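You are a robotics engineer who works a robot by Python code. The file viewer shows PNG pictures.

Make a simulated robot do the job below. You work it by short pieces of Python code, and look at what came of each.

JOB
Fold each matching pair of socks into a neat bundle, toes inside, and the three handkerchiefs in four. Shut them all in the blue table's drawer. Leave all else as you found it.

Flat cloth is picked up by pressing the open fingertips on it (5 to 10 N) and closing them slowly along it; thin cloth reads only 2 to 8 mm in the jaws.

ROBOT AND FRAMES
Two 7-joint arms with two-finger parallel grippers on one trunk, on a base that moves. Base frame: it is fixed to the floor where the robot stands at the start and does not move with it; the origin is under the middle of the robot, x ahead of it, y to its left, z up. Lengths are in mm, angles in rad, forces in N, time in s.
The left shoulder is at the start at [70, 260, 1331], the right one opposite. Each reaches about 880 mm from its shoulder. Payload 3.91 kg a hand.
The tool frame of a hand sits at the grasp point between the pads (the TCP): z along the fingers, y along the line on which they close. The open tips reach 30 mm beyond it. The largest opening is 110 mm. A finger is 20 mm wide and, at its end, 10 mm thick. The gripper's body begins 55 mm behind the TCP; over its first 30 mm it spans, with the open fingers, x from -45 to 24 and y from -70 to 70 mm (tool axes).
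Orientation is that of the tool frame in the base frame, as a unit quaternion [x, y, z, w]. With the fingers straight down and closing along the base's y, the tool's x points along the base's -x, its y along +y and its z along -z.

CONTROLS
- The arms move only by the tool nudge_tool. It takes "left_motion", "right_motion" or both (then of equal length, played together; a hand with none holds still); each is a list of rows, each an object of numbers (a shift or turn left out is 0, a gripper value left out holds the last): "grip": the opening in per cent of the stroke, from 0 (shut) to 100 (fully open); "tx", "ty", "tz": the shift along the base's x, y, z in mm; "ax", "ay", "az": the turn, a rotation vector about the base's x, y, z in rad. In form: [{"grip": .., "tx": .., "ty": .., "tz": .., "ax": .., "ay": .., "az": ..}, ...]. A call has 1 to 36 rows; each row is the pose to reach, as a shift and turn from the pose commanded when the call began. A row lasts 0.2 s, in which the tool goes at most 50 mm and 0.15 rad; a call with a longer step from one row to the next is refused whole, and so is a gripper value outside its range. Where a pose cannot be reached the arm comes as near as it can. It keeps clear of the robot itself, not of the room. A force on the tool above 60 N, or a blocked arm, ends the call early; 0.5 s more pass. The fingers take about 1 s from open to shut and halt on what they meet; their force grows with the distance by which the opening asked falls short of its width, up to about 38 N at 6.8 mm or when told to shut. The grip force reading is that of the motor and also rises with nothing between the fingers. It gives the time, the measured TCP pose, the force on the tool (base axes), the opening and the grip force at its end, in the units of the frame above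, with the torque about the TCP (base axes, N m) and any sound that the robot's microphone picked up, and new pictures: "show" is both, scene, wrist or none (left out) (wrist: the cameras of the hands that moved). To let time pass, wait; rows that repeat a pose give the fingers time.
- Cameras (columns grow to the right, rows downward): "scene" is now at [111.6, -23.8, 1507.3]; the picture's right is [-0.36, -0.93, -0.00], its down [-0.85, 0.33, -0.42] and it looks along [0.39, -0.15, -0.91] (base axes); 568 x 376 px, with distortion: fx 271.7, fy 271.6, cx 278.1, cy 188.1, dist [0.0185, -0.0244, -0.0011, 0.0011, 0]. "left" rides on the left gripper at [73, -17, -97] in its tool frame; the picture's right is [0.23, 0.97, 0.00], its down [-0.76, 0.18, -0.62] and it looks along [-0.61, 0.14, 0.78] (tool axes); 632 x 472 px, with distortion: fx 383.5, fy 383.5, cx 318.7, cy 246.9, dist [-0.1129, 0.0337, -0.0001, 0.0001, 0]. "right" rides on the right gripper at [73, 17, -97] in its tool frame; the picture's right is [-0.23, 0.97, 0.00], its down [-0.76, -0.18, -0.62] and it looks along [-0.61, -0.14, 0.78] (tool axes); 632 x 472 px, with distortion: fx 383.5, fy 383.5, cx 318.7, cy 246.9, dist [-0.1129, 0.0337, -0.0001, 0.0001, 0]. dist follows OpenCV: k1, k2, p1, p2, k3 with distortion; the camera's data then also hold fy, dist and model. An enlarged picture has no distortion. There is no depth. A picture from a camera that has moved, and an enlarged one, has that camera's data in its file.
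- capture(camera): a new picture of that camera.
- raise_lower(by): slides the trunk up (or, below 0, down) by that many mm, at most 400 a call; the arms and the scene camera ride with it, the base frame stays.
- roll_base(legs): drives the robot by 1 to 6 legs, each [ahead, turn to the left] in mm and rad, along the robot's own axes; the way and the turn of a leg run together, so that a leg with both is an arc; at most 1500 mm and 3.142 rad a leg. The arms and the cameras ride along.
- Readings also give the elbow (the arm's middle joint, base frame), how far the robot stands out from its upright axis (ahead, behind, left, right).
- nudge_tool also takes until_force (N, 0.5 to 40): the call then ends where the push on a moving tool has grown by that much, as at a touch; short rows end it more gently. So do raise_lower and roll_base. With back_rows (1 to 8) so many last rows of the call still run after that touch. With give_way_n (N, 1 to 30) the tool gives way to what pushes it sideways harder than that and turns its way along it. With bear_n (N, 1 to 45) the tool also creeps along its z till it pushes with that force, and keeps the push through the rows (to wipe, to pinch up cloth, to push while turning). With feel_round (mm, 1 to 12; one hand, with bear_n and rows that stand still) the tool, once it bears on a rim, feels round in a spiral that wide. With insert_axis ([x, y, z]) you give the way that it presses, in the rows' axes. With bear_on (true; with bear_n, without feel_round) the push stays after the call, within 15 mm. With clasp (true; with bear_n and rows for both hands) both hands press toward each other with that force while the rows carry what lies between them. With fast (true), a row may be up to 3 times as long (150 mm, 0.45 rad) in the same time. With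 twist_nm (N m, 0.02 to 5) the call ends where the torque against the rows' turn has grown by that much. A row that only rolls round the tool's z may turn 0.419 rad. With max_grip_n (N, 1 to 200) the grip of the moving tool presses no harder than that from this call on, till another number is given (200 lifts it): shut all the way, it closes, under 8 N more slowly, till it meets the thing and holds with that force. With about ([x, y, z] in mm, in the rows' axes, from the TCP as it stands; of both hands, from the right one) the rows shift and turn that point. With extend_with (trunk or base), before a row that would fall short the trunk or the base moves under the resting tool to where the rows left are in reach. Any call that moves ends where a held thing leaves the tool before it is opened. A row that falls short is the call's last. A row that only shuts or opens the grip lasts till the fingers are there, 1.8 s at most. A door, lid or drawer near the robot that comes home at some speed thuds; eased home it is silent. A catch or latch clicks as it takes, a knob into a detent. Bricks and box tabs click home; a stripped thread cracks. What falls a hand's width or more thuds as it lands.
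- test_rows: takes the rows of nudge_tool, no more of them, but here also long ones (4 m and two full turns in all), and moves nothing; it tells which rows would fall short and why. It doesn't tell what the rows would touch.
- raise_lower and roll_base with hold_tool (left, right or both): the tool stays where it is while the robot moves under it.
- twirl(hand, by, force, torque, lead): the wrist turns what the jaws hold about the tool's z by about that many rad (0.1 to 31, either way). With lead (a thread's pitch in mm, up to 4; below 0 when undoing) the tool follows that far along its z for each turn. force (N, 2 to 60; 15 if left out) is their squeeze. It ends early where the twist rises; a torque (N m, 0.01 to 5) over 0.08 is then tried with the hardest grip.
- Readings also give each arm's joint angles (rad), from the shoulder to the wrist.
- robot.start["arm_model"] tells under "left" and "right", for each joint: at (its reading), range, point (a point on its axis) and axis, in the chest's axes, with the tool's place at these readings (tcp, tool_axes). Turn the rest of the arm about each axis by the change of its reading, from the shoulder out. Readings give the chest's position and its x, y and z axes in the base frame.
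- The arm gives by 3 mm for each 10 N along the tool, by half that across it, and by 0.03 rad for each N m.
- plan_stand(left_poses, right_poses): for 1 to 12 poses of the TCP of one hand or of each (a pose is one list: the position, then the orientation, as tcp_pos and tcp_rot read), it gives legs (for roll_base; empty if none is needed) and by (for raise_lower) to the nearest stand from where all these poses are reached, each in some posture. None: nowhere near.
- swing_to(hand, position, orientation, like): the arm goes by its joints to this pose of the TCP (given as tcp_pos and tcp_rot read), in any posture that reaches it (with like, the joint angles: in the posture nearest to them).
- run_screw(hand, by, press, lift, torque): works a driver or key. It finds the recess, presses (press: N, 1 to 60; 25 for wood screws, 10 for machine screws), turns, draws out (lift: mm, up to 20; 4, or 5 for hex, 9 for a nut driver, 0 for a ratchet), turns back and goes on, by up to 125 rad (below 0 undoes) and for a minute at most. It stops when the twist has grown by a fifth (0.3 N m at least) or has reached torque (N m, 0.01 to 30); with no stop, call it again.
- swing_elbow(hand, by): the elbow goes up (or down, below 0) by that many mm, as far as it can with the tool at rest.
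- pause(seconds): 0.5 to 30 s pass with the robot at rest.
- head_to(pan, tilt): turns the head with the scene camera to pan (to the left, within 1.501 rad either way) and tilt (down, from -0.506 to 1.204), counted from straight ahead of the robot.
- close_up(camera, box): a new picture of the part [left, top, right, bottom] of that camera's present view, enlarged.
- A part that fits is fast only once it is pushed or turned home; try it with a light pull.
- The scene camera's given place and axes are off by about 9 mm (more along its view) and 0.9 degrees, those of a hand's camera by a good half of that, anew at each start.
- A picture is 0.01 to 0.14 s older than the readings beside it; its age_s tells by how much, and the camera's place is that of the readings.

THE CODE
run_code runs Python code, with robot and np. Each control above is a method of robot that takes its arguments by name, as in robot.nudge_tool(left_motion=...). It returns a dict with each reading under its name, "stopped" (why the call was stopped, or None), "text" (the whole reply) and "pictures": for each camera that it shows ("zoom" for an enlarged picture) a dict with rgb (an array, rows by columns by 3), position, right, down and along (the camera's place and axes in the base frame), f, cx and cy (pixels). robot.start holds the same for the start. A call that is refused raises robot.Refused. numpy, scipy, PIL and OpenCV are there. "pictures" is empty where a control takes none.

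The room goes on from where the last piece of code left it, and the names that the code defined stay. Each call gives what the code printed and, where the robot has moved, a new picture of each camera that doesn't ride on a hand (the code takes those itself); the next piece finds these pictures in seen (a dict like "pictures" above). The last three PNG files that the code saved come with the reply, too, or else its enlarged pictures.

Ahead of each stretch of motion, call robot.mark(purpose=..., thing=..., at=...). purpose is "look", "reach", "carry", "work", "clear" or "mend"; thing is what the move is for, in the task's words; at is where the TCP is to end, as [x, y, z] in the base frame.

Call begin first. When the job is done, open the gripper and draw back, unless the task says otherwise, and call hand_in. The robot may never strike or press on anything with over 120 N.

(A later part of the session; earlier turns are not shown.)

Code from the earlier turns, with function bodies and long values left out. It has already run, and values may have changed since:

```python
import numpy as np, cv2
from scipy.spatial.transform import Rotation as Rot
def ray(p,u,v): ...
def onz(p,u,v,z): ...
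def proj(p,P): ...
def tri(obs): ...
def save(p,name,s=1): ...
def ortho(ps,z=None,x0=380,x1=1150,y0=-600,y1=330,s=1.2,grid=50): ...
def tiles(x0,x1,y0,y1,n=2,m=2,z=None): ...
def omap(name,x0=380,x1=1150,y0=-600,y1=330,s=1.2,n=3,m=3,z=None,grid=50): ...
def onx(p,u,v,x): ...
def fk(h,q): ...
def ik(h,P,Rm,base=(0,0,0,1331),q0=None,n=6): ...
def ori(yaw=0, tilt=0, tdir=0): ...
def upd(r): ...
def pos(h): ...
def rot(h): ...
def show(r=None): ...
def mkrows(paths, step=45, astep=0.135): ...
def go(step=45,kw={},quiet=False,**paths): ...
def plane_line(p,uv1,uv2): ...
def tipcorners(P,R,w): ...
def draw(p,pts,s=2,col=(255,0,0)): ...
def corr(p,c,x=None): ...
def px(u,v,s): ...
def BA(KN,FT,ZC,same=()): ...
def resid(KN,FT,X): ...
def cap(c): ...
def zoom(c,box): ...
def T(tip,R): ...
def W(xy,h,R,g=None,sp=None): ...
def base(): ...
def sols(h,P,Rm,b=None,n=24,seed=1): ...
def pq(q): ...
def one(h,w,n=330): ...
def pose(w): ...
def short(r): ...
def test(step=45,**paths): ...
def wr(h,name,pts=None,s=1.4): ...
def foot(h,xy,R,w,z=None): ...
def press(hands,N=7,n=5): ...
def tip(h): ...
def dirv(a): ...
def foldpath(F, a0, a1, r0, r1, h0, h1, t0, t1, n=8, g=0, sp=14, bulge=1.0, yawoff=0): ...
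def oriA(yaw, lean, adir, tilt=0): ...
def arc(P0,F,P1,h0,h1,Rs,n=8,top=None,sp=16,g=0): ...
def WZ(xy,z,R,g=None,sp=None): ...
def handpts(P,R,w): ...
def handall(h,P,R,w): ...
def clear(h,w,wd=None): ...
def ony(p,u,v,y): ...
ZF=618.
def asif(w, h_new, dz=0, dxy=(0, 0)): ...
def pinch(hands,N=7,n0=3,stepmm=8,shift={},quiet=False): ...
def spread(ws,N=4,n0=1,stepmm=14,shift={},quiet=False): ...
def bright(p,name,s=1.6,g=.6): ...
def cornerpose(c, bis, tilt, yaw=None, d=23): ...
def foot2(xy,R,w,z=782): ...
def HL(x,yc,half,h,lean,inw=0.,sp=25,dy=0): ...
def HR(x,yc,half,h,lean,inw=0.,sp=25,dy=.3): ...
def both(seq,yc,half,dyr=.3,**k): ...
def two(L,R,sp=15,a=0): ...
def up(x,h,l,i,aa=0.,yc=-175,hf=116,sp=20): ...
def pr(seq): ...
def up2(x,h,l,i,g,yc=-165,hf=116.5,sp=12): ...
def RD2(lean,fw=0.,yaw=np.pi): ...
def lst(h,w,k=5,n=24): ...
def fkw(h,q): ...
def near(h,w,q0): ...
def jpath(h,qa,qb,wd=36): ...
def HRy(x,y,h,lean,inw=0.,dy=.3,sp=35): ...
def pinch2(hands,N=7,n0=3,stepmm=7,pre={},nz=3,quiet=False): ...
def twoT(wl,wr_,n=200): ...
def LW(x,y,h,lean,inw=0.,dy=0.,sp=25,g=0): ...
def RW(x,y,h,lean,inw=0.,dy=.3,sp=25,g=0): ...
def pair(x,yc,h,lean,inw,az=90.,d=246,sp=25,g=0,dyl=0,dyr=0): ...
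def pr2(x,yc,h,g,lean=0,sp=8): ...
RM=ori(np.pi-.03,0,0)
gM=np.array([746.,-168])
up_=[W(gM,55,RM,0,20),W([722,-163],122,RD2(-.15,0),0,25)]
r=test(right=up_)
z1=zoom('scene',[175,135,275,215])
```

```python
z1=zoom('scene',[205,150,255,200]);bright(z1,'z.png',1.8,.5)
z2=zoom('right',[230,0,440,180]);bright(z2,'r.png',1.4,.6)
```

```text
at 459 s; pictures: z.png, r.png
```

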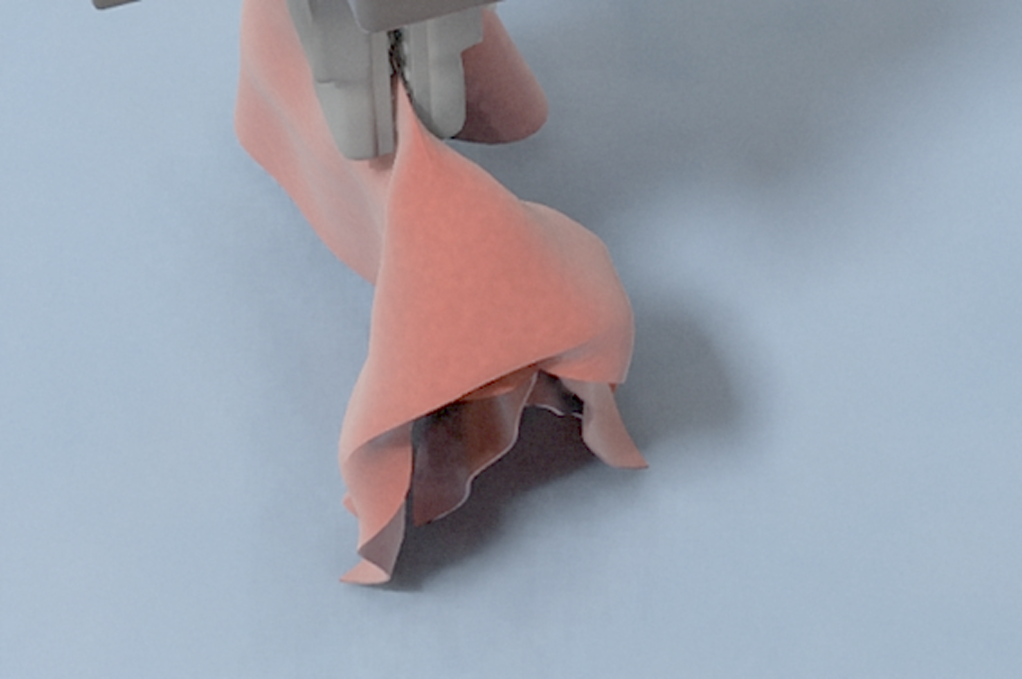

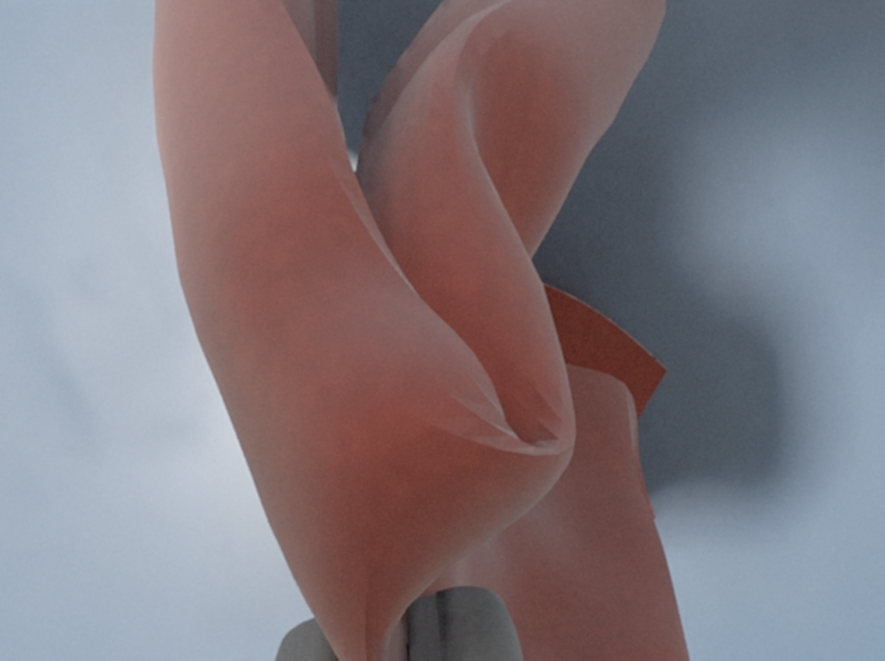

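```python
xq=368;y0=-58;ln=-.5
car=[W([570,-140],135,RD2(-.4,.1),0,35),W([445,-85],122,RD2(ln,.15),0,30),WZ([xq+10,y0],810,RD2(ln,.1),0,28),WZ([xq,y0],ZF+116,RD2(ln),0,22)]
lay=[WZ([xq,y0-8],ZF+96,RD2(ln),0,12),WZ([xq,y0-48],ZF+78,RD2(-.55),0,14),WZ([xq,y0-92],ZF+48,RD2(-.65),0,14),WZ([xq,-186],ZF+19,RD2(-.72),0,12)]
rel=[WZ([xq,-187],ZF+19,RD2(-.72),14,3),WZ([xq,-200],ZF+24,RD2(-.72),18,6),WZ([xq,-228],ZF+38,RD2(-.65),20,10),WZ([xq,-215],ZF+90,RD2(-.35),24,25),WZ([xq+10,-190],ZF+160,RD2(-.1,.1),30,30)]
r=test(right=car+lay);r=test(right=car+lay+rel)
for w in car+lay+rel: print(np.round(w[0]),clear('right',w))
```

```text
35 rows: every row is in reach
49 rows: every row is in reach
[ 567. -152.  939.] {'top': 127, 'front': 327, 'lside': 323, 'rside': 270, 'floor': 289}
[441. -99. 925.] {'top': 118, 'front': 220, 'lside': 271, 'rside': 284, 'floor': 275}
[375. -72. 836.] {'top': 94, 'front': 114, 'lside': 204, 'rside': 258, 'floor': 186}
[368. -72. 760.] {'top': 35, 'front': 60, 'lside': 190, 'rside': 227, 'floor': 111}
[368. -80. 740.] {'top': 21, 'front': 55, 'lside': 198, 'rside': 213, 'floor': 91}
[ 368. -122.  722.] {'top': 18, 'front': 55, 'lside': 238, 'rside': 165, 'floor': 73}
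[ 368. -168.  690.] {'top': 18, 'front': 55, 'lside': 283, 'rside': 103, 'floor': 42}
[ 368. -206.  660.] {'top': 18, 'front': 51, 'lside': 319, 'rside': 48, 'floor': 12}
[ 368. -207.  660.] {'top': 18, 'front': 51, 'lside': 315, 'rside': 47, 'floor': 8}
[ 368. -220.  665.] {'top': 18, 'front': 51, 'lside': 327, 'rside': 35, 'floor': 11}
[ 368. -246.  680.] {'top': 18, 'front': 52, 'lside': 353, 'rside': 33, 'floor': 26}
[ 368. -225.  736.] {'top': 24, 'front': 57, 'lside': 327, 'rside': 89, 'floor': 82}
[ 375. -193.  808.] {'top': 91, 'front': 103, 'lside': 297, 'rside': 169, 'floor': 157}
at 459 s; pictures: scene
```

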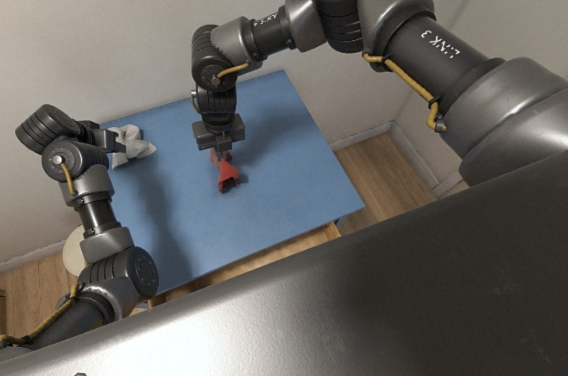

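```python
robot.mark(purpose='carry',thing='red handkerchief into the drawer',at=[float(a) for a in lay[-1][0]])
go(right=car)
p=cap('right');bright(p,'r.png',1.4,.7)
```

```text
left [838.4  89.1 929.2] z [0.38, -0.14, -0.91] y [0.34, 0.94, -0.0] F [-0.5 -0.5  0.4] w 36.4 gf 0.0 q [0.45, -0.1, 0.09, 1.56, 0.32, -1.61, -0.68]
right [368.  -72.4 759.9] z [0.0, 0.48, -0.88] y [0.0, -0.88, -0.48] F [ 0.9 -0.2 -0.1] w 2.7 gf 6.6 q [0.79, 0.07, -2.21, 1.8, -0.3, -0.83, -0.46]
base [202.8, -124.4, -0.052] chest [201.7, -127.8, 1331.3] t 463.4
at 464 s; pictures: scene, r.png
```

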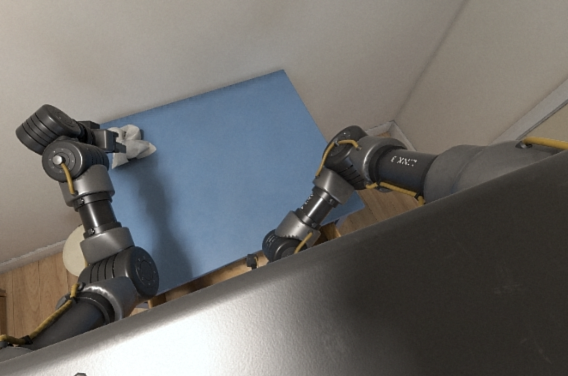

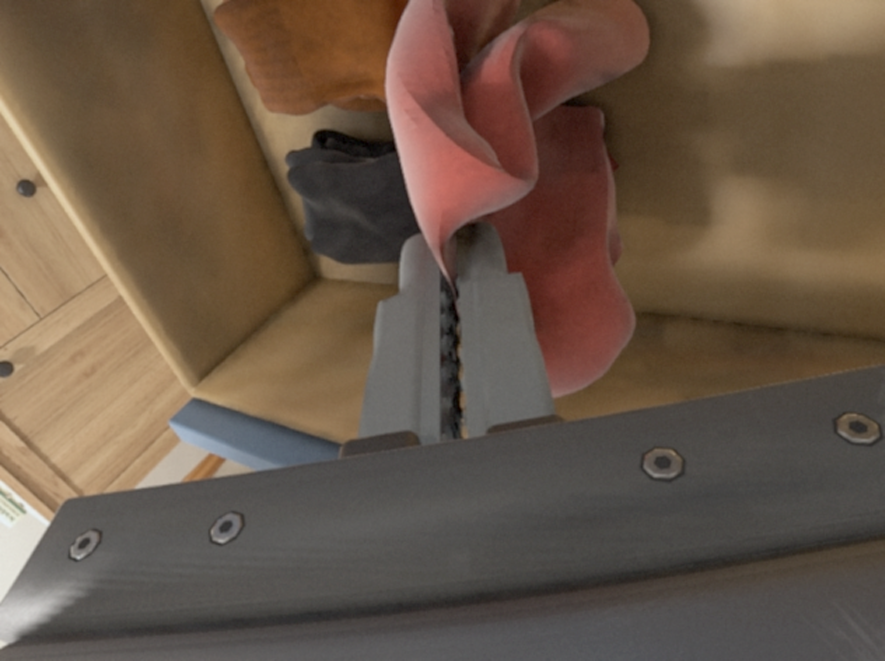

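```python
lay=[WZ([xq,y0-6],ZF+99,RD2(ln),0,12),WZ([xq,y0-52],ZF+84,RD2(-.58),0,16),WZ([xq,y0-96],ZF+52,RD2(-.68),0,14),WZ([xq,-186],ZF+19,RD2(-.72),0,12)]
go(right=lay,quiet=True)
p=cap('right');bright(p,'r.png',1.4,.7)
z1=zoom('scene',[150,230,300,310]);bright(z1,'z.png',1.5,.6)
```

```text
at 468 s; pictures: scene, r.png, z.png
```

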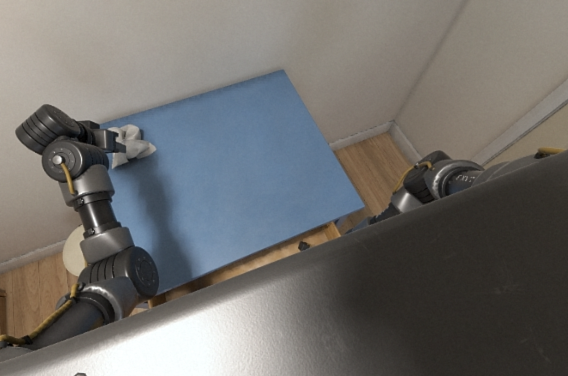

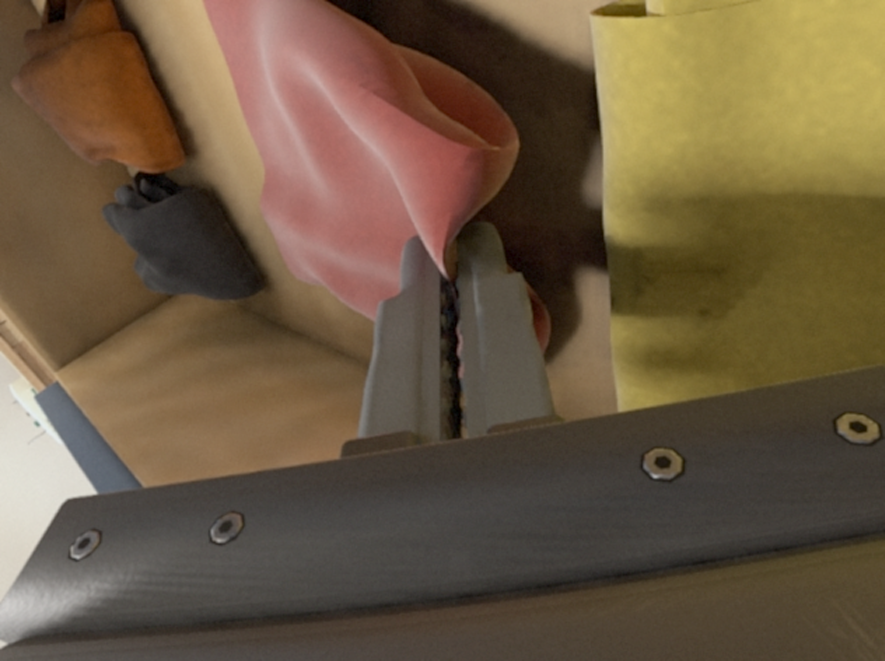

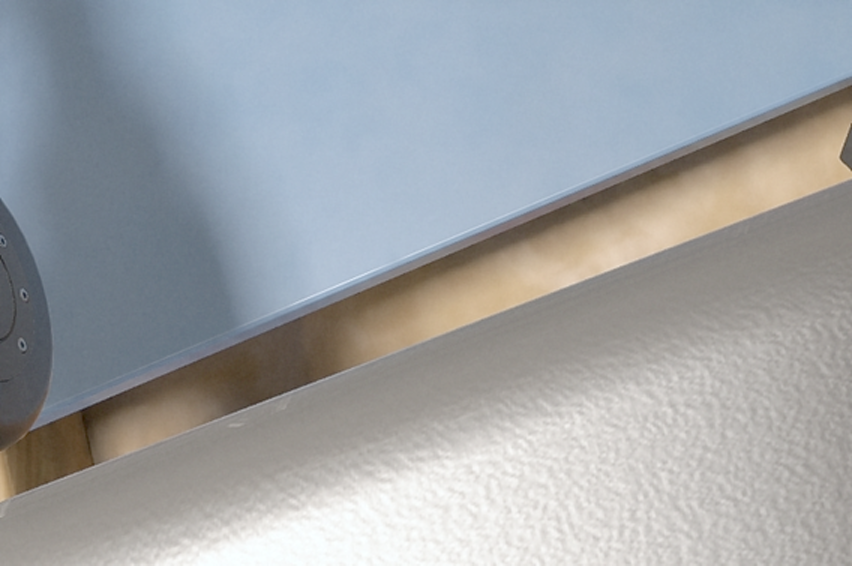

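```python
rel=[WZ([xq,-187],ZF+19,RD2(-.72),14,3),WZ([xq,-200],ZF+23,RD2(-.72),18,6),WZ([xq,-228],ZF+34,RD2(-.68),20,10),WZ([xq,-212],ZF+90,RD2(-.35),24,25),WZ([xq+22,-175],ZF+160,RD2(-.15,.1),30,30)]
r=test(right=rel)
if 'every row' in r['text']:
    robot.mark(purpose='clear',thing='red handkerchief',at=[float(a) for a in rel[-1][0]])
    go(right=rel,quiet=True)
    p=cap('right');bright(p,'r.png',1.4,.7)
    save(ortho([p],ZF+5,250,480,-400,60,2.0,50),'o.png')
```

```text
13 rows: every row is in reach
at 471 s; pictures: scene, r.png, o.png
```

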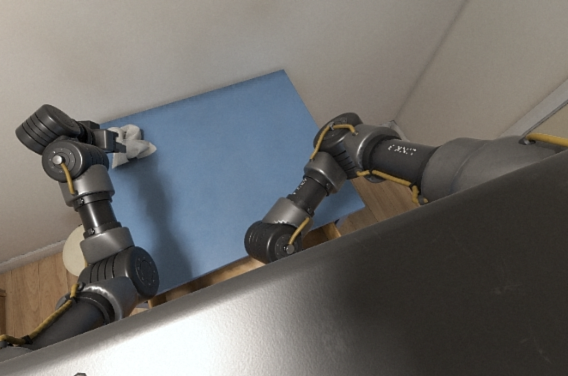

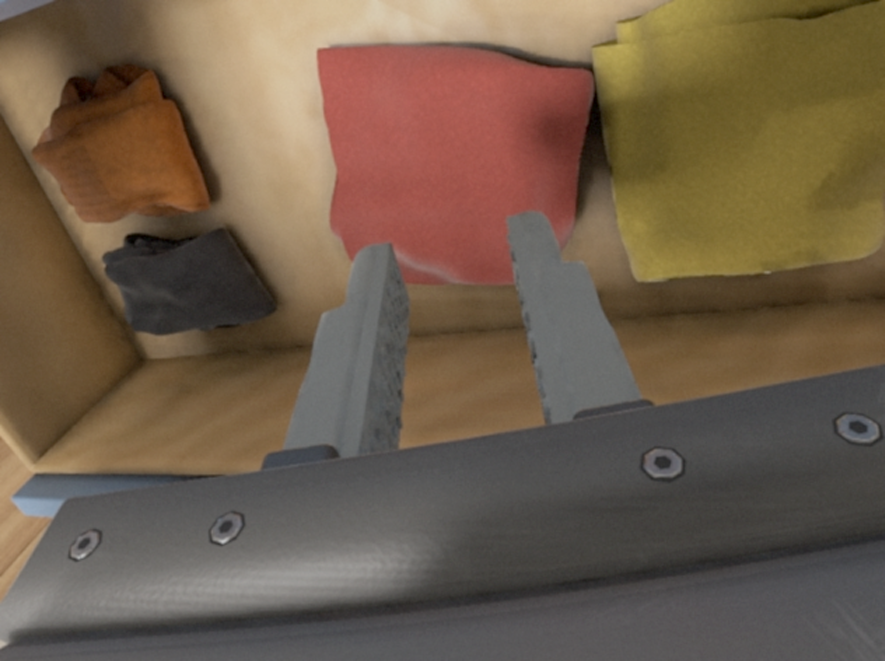

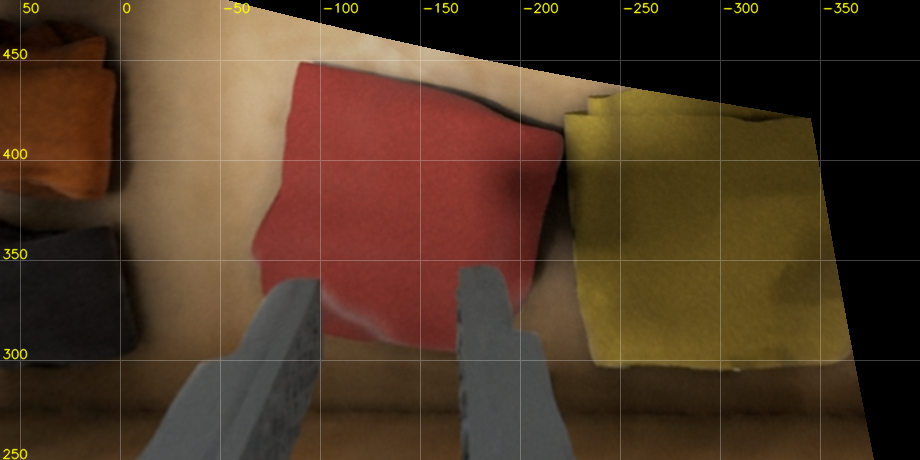

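```python
z2=zoom('right',[205,10,445,225]);bright(z2,'r.png',1.8,.8)
z3=zoom('left',[225,45,490,230]);bright(z3,'l.png',1.8,1.0)
zw=zoom('scene',[100,116,164,172]);bright(zw,'zw.png',1.6,1.1)
```

```text
at 471 s; pictures: r.png, l.png, zw.png
```

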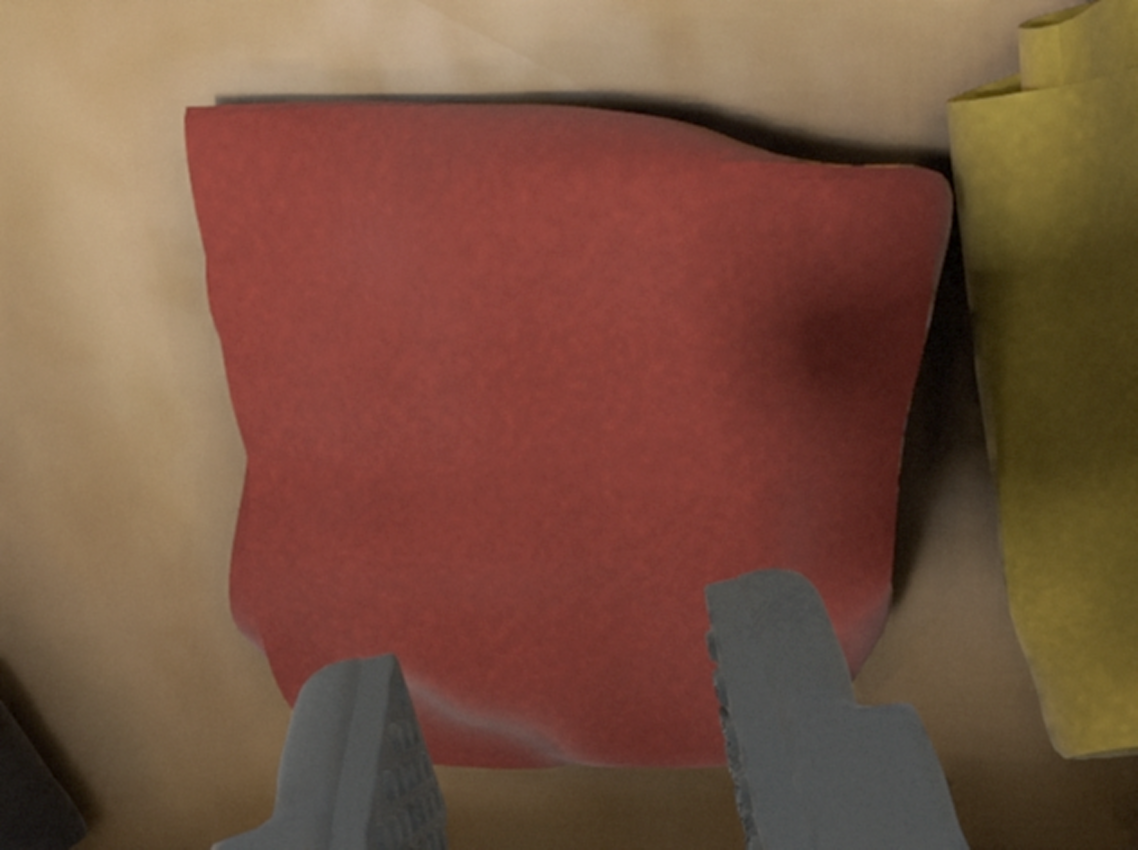

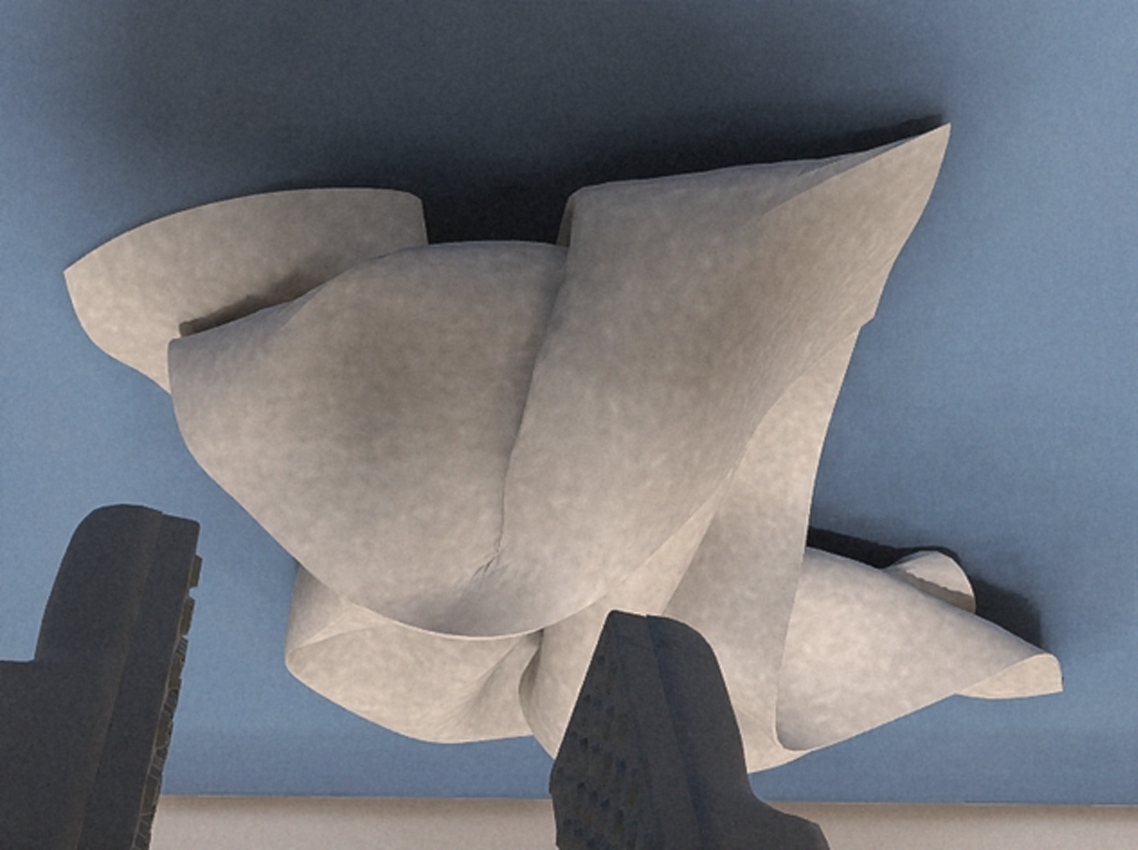

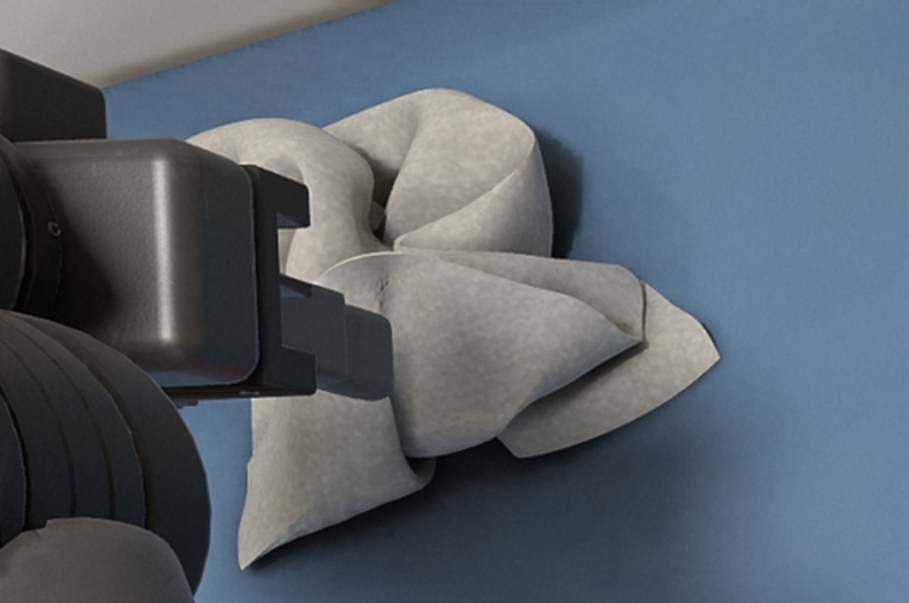

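```python
pA=cap('right');zA=z2
out=[WZ([392,-305],ZF+150,RD2(-.5,.05),30,30)]
r=test(right=out);print(clear('right',out[0]))
if 'every row' in r['text']:
    robot.mark(purpose='look',thing='red handkerchief in the drawer (thickness of the fold)',at=[float(a) for a in out[-1][0]])
    go(right=out,quiet=True)
    pB=cap('right');bright(pB,'r.png',1.4,.7);print(pA['position'],pB['position'])
```

```text
5 rows: every row is in reach
{'top': 69, 'front': 96, 'lside': 426, 'rside': 60, 'floor': 138}
[ 448.89 -207.12  906.78] [ 458.22 -378.23  875.03]
at 472 s; pictures: scene, r.png
```

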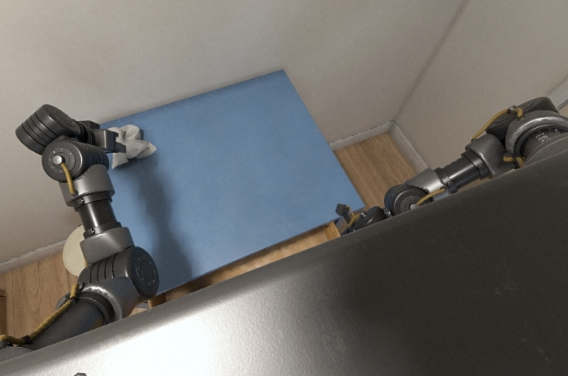

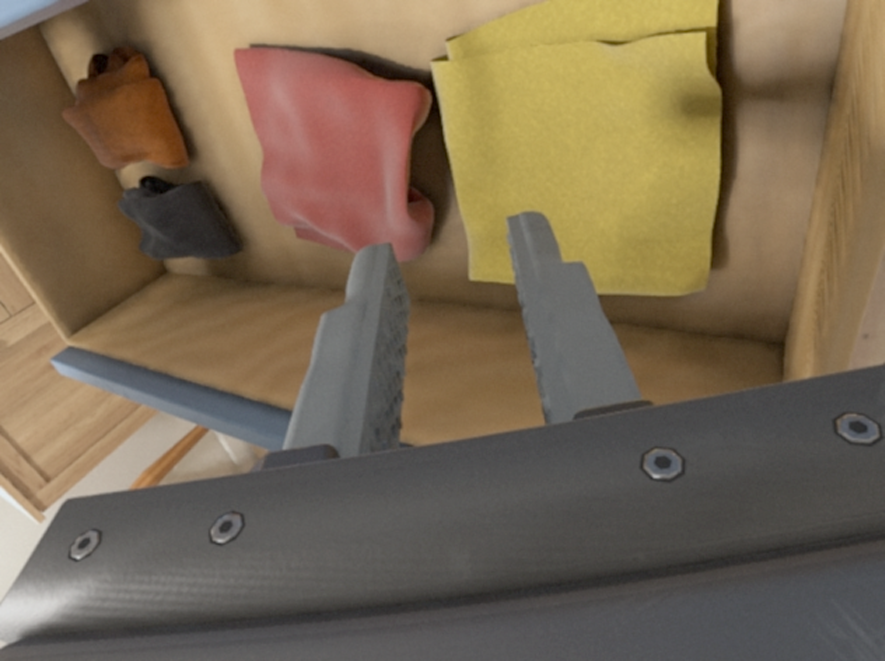

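```python
zB=zoom('right',[155,20,335,200]);bright(zB,'r.png',2.0,.6)
print('free far corner',tri([(pA,*px(317,49,1.4)),(pB,*px(235,49,1.4))]))
print('fold far corner',tri([(pA,*px(593,73,1.4)),(pB,*px(428,88,1.4))]))
print('fold mid',tri([(pA,*px(580,160,1.4)),(pB,*px(411,150,1.4))]))
print('yellow corner',tri([(pA,*px(593,47,1.4)),(pB,*px(431,61,1.4))]))
save(np.vstack([ortho([pA],ZF+3,270,480,-400,60,2.0,50),ortho([pB],ZF+3,270,480,-400,60,2.0,50)]),'o.png')
```

```text
free far corner (array([448.8 , -91.33, 626.4 ]), [0.3, 0.3])
fold far corner (array([ 411.54, -221.58,  628.65]), [0.9, 0.9])
fold mid (array([ 379.89, -211.22,  642.05]), [3.5, 3.5])
yellow corner (array([ 422.66, -222.87,  622.56]), [0.4, 0.4])
at 472 s; pictures: r.png, o.png
```

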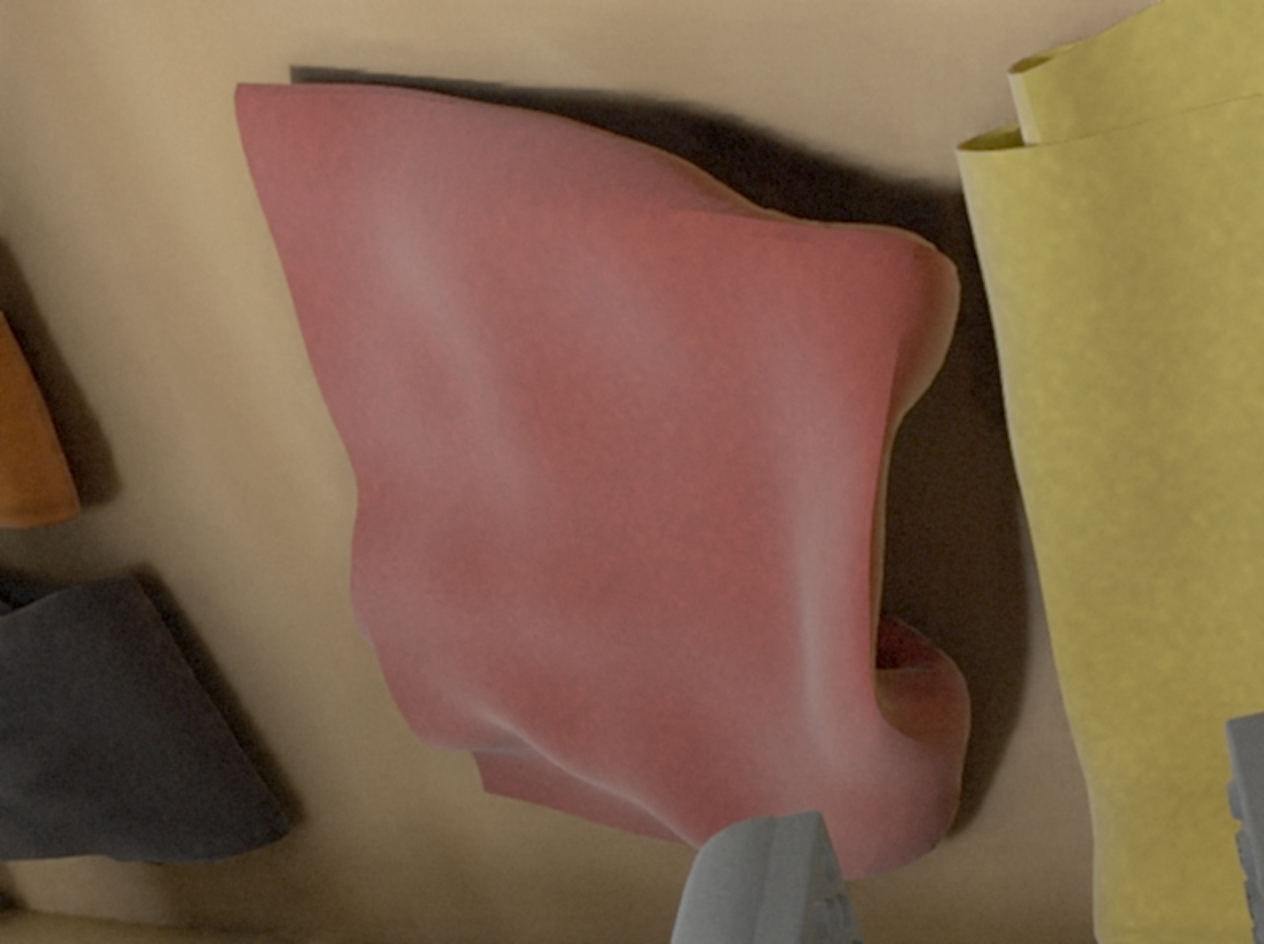

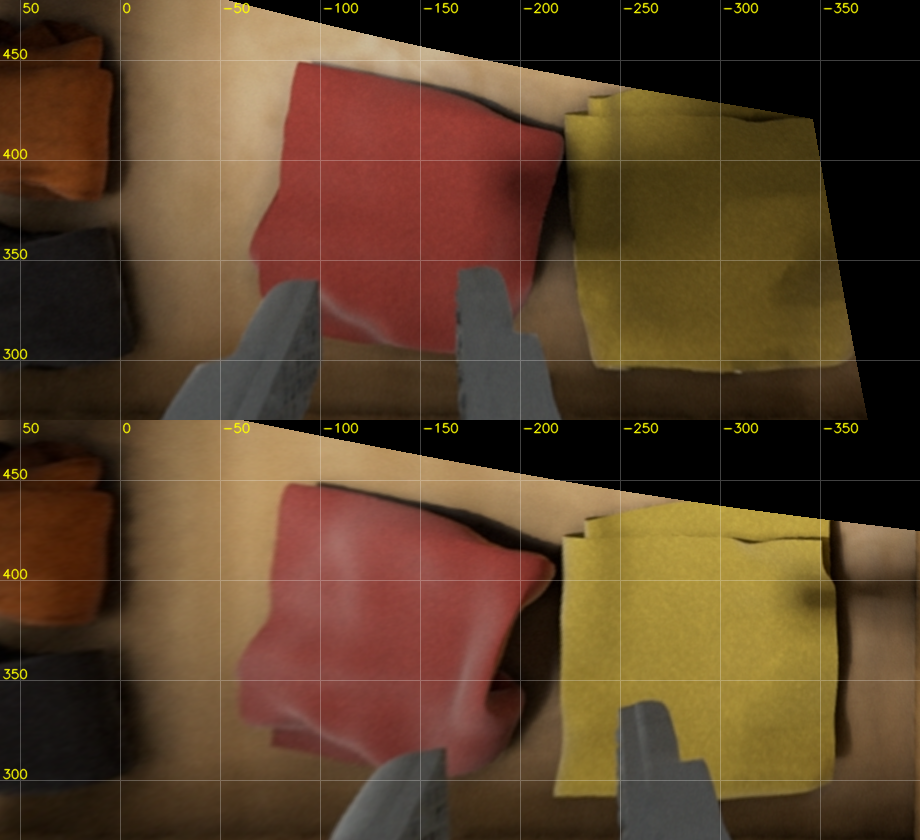

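```python
aP=np.radians(76);RP=ori(aP,.12,aP)
pat=[WZ([385,-235],ZF+150,ori(2.3,.25,np.pi/2),46,30),WZ([372,-190],ZF+75,RP,48,25),WZ([371,-190],ZF+38,RP,48,20),WZ([369,-200],ZF+13,RP,48,8)]
r=test(right=pat)
for w in pat: print(clear('right',w))
print([clear('right',(pos('right')*(1-a)+pat[0][0]*a,Rot.from_rotvec(Rot.from_matrix(pat[0][1]@rot('right').T).as_rotvec()*a).as_matrix()@rot('right'),46)) for a in(.33,.66)])
```

```text
21 rows: every row is in reach
{'top': 60, 'front': 87, 'lside': 345, 'rside': 117, 'floor': 143}
{'top': 31, 'front': 37, 'lside': 284, 'rside': 114, 'floor': 74}
{'top': 32, 'front': 27, 'lside': 281, 'rside': 104, 'floor': 37}
{'top': 35, 'front': 24, 'lside': 291, 'rside': 92, 'floor': 12}
[{'top': 67, 'front': 90, 'lside': 394, 'rside': 72, 'floor': 136}, {'top': 65, 'front': 94, 'lside': 371, 'rside': 94, 'floor': 139}]
at 472 s; pictures: scene
```

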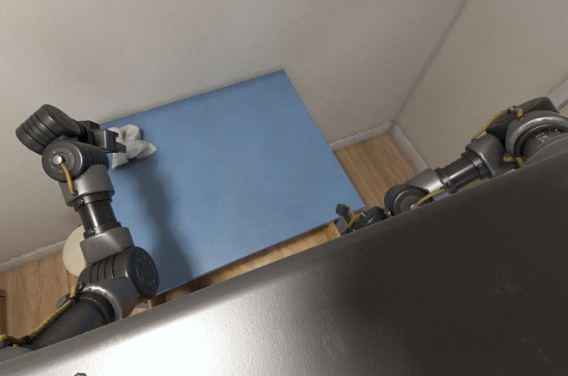

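```python
robot.mark(purpose='work',thing='red handkerchief (pat the fold flat)',at=[float(a) for a in pat[-1][0]])
go(right=pat[:2],quiet=True)
p=cap('right');bright(p,'r.png',1.4,.6)
```

```text
at 476 s; pictures: scene, r.png
```

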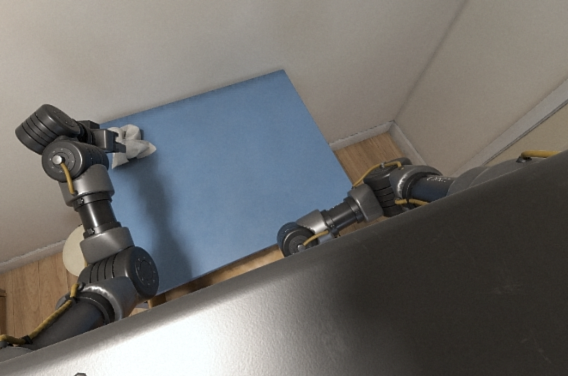

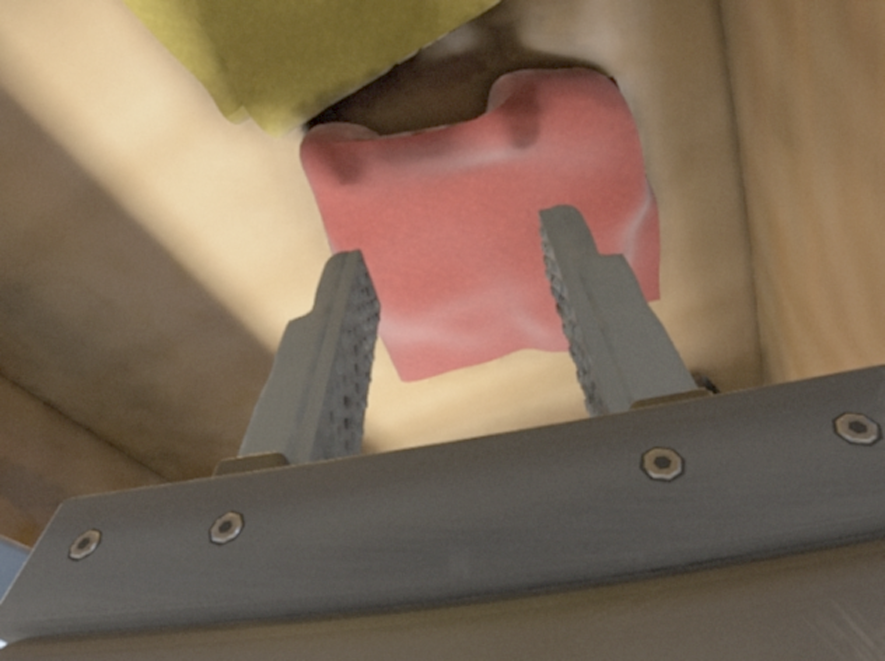

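```python
pat2=[WZ([371,-190],ZF+40,RP,48,20),WZ([369,-200],ZF+14,RP,48,7)]
go(right=pat2,quiet=True,kw=dict(until_force=8))
r=upd(robot.nudge_tool(right_motion=[{'tz':0}]*5,bear_n=6));print(tip('right'),r['right_ft_force'])
p=cap('right');bright(p,'r0.png',1.4,.6)
go(right=[WZ([370,-200],ZF+45,RP,48,20),WZ([385,-250],ZF+130,ori(aP+.1,.3,np.pi/2),40,30)],quiet=True)
pC=cap('right');bright(pC,'r.png',1.4,.6)
```

```text
[ 369.63 -199.69  625.03] [0.5, -0.5, 1.0]
at 483 s; pictures: scene, r0.png, r.png
```

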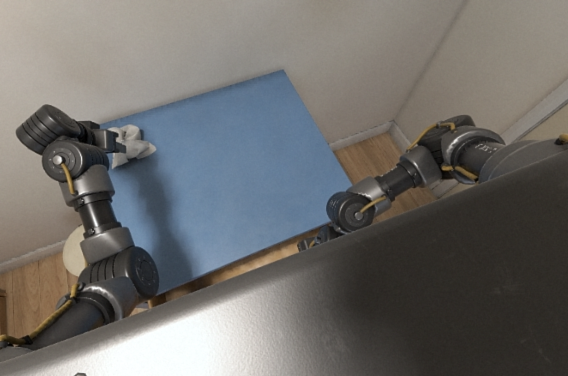

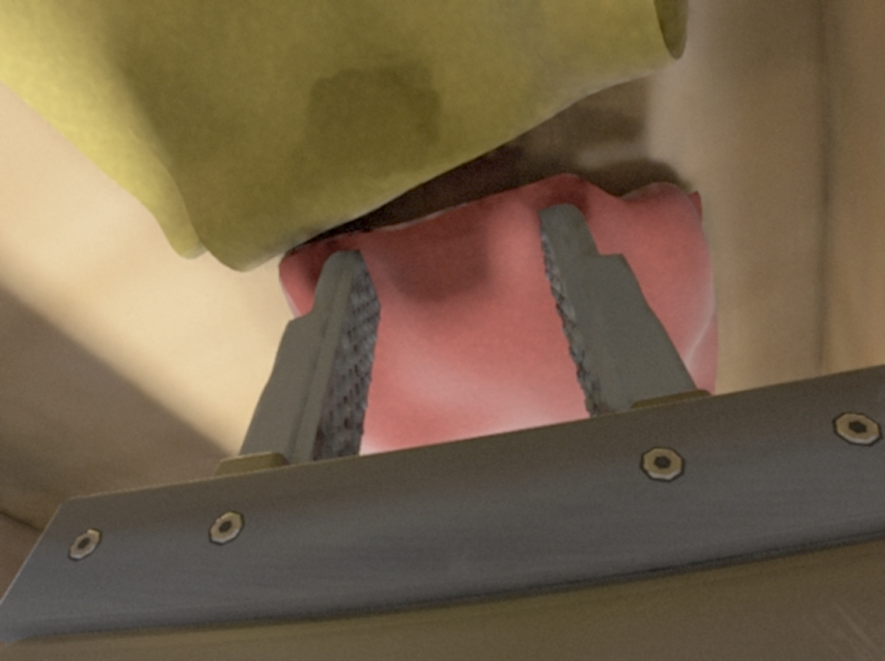

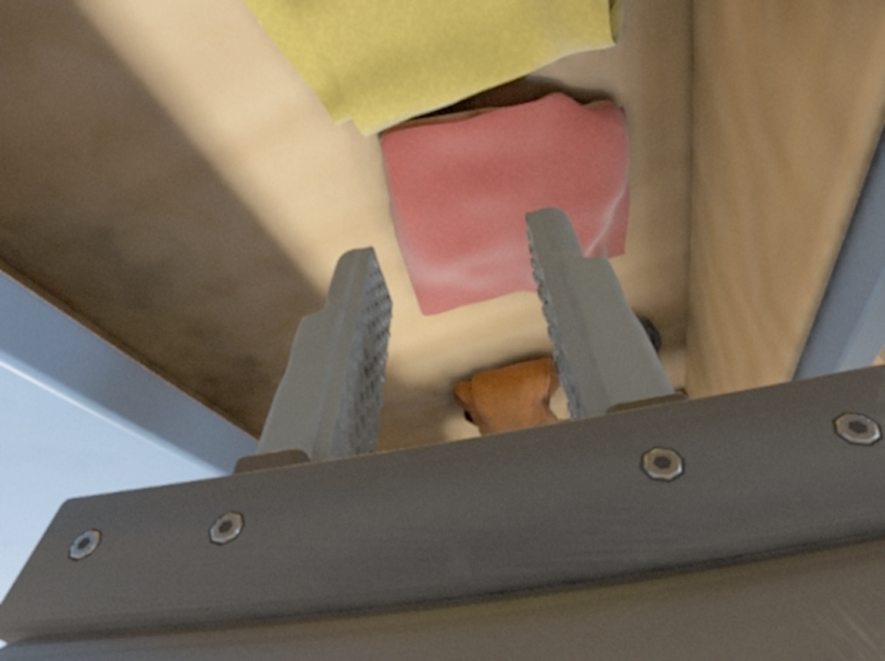

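```python
zC=zoom('right',[255,50,470,240]);bright(zC,'r.png',1.9,.7)
save(ortho([pC],ZF+5,270,480,-300,20,3.0,25),'o.png')
```

```text
at 483 s; pictures: r.png, o.png
```

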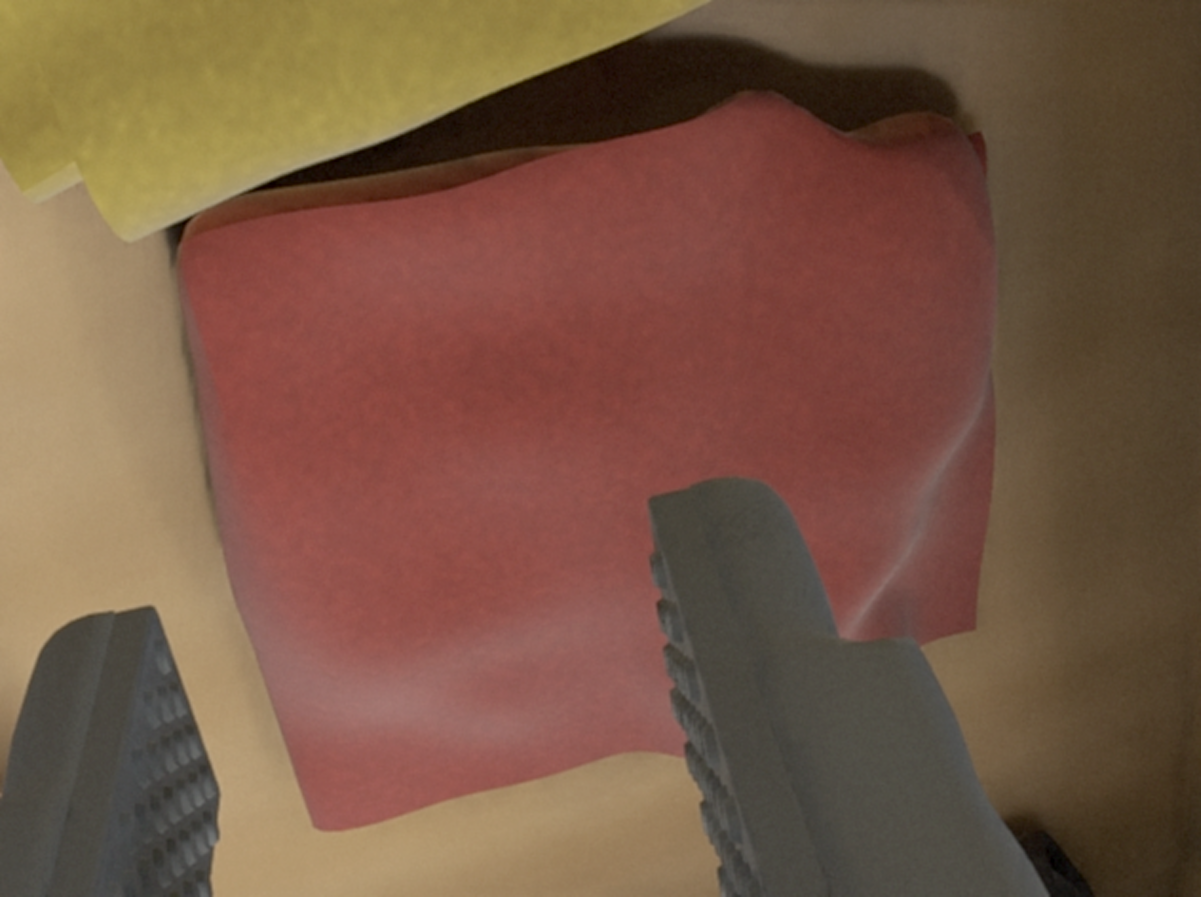

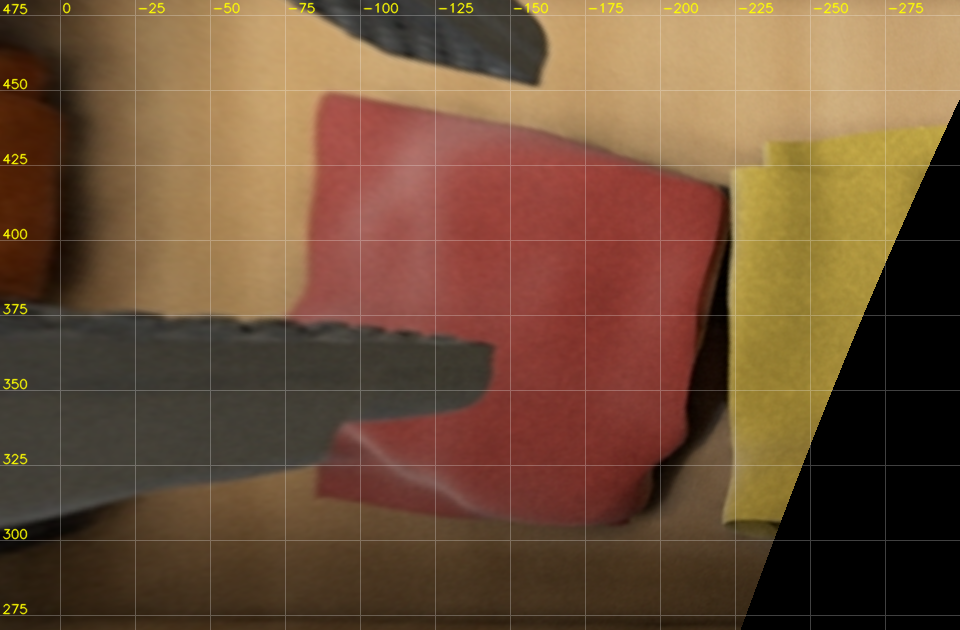

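```python
from scipy.ndimage import gaussian_filter as gf_
def sweep(ps,x0,x1,y0,y1,zs,s=3.0,hp=6,win=12,lp=1.0):
    sc=[]
    for z in zs:
        ims=[]
        for p in ps:
            im=ortho([p],z,x0,x1,y0,y1,s,0).astype(np.float32).sum(2);L=np.log(im+20)
            h=gf_(L,lp)-gf_(L,hp);h=np.clip(h,-.04,.04);ims.append(h)
        a,b=ims[:2]
        sc.append(gf_(a*b,win)/np.sqrt(gf_(a*a,win)*gf_(b*b,win)+1e-12))
    sc=np.array(sc);return np.array(zs)[sc.argmax(0)],sc.max(0)
zs=np.arange(616,660,.7)
Hm,Sm=sweep([zA,zB],290,470,-240,-50,zs)
col=cv2.applyColorMap(np.clip((Hm-618)/35*255,0,255).astype(np.uint8),cv2.COLORMAP_JET)[...,::-1].copy();col[Sm<.3]//=3
save(np.hstack([ortho([zA],626,290,470,-240,-50,3.0,25),col]),'o.png')
for x in (430,410,390,370,350,330):
    print(x,[ (int(round(Hm[int((470-x)*3),int((-50-y)*3)]-618)) if Sm[int((470-x)*3),int((-50-y)*3)]>.3 else None) for y in range(-60,-225,-12)])
```

```text
430 [None, 41, 11, 11, 11, 13, None, 6, 11, 13, 15, -1, -1, -2]
410 [-2, 9, 11, 11, 13, None, None, 21, 21, None, None, 23, 23, 19]
390 [None, 8, 9, 10, None, 15, None, 18, 18, 19, 20, None, None, 27]
370 [None, 10, None, None, None, None, None, 20, 20, 20, 20, None, 32, 0]
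350 [34, 16, 16, None, None, 19, 18, 18, None, 3, None, None, 34, -2]
330 [None, None, None, 23, 13, 14, 18, None, None, None, None, None, -1, -1]
at 483 s; pictures: o.png
```

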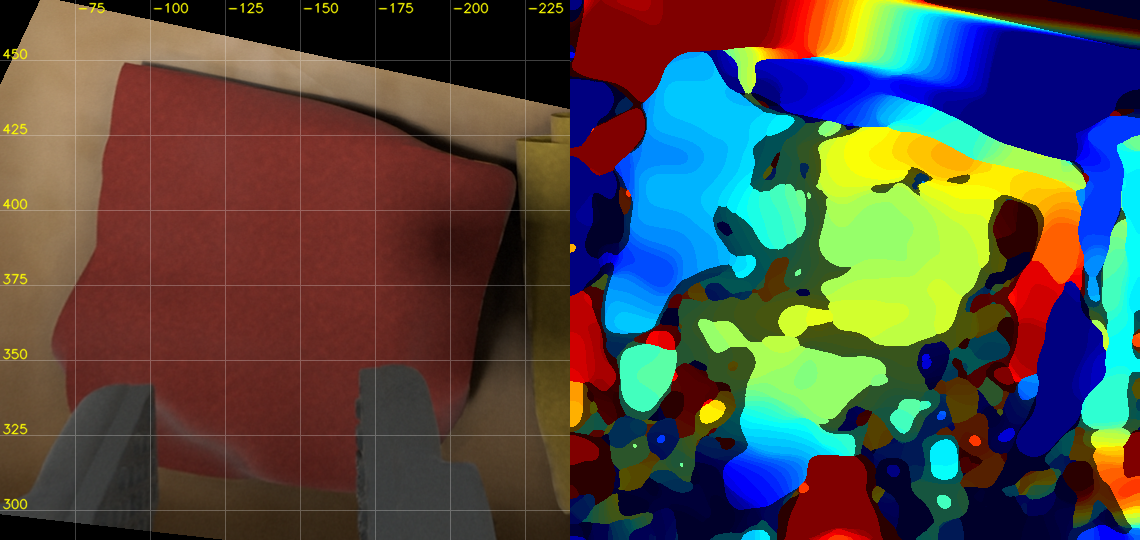

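```python
def avgzoom(c,box,n=4):
    ps=[zoom(c,box) for _ in range(n)];p=dict(ps[0]);p['rgb']=np.mean([q['rgb'] for q in ps],0).round().astype(np.uint8);return p
zC=avgzoom('right',[255,50,470,240]);zCy=avgzoom('right',[170,0,450,130]);print(zC['position'])
ex=[WZ([455,-262],842,ori(np.pi/2,.25,np.pi/2),40,30)]
r=test(right=ex);print(clear('right',ex[0]),clear('right',WZ([420,-256],795,ex[0][1],40)))
ex=[WZ([400,-254],800,ori(aP+.15,.28,np.pi/2),40,30)]+ex
r=test(right=ex);print(clear('right',ex[0]))
if 'every row' in r['text']:
    robot.mark(purpose='clear',thing='red handkerchief',at=[float(a) for a in ex[-1][0]])
    go(right=ex,quiet=True)
    pD=cap('right');bright(pD,'r.png',1.4,.6);print(pD['position'])
```

```text
[ 362.27 -352.82  848.3 ]
4 rows: every row is in reach
{'top': 60, 'front': 181, 'lside': 407, 'rside': 159, 'floor': 222} {'top': 32, 'front': 129, 'lside': 392, 'rside': 138, 'floor': 175}
5 rows: every row is in reach
{'top': 53, 'front': 112, 'lside': 388, 'rside': 139, 'floor': 178}
[ 441.52 -362.77  945.98]
at 484 s; pictures: scene, r.png
```

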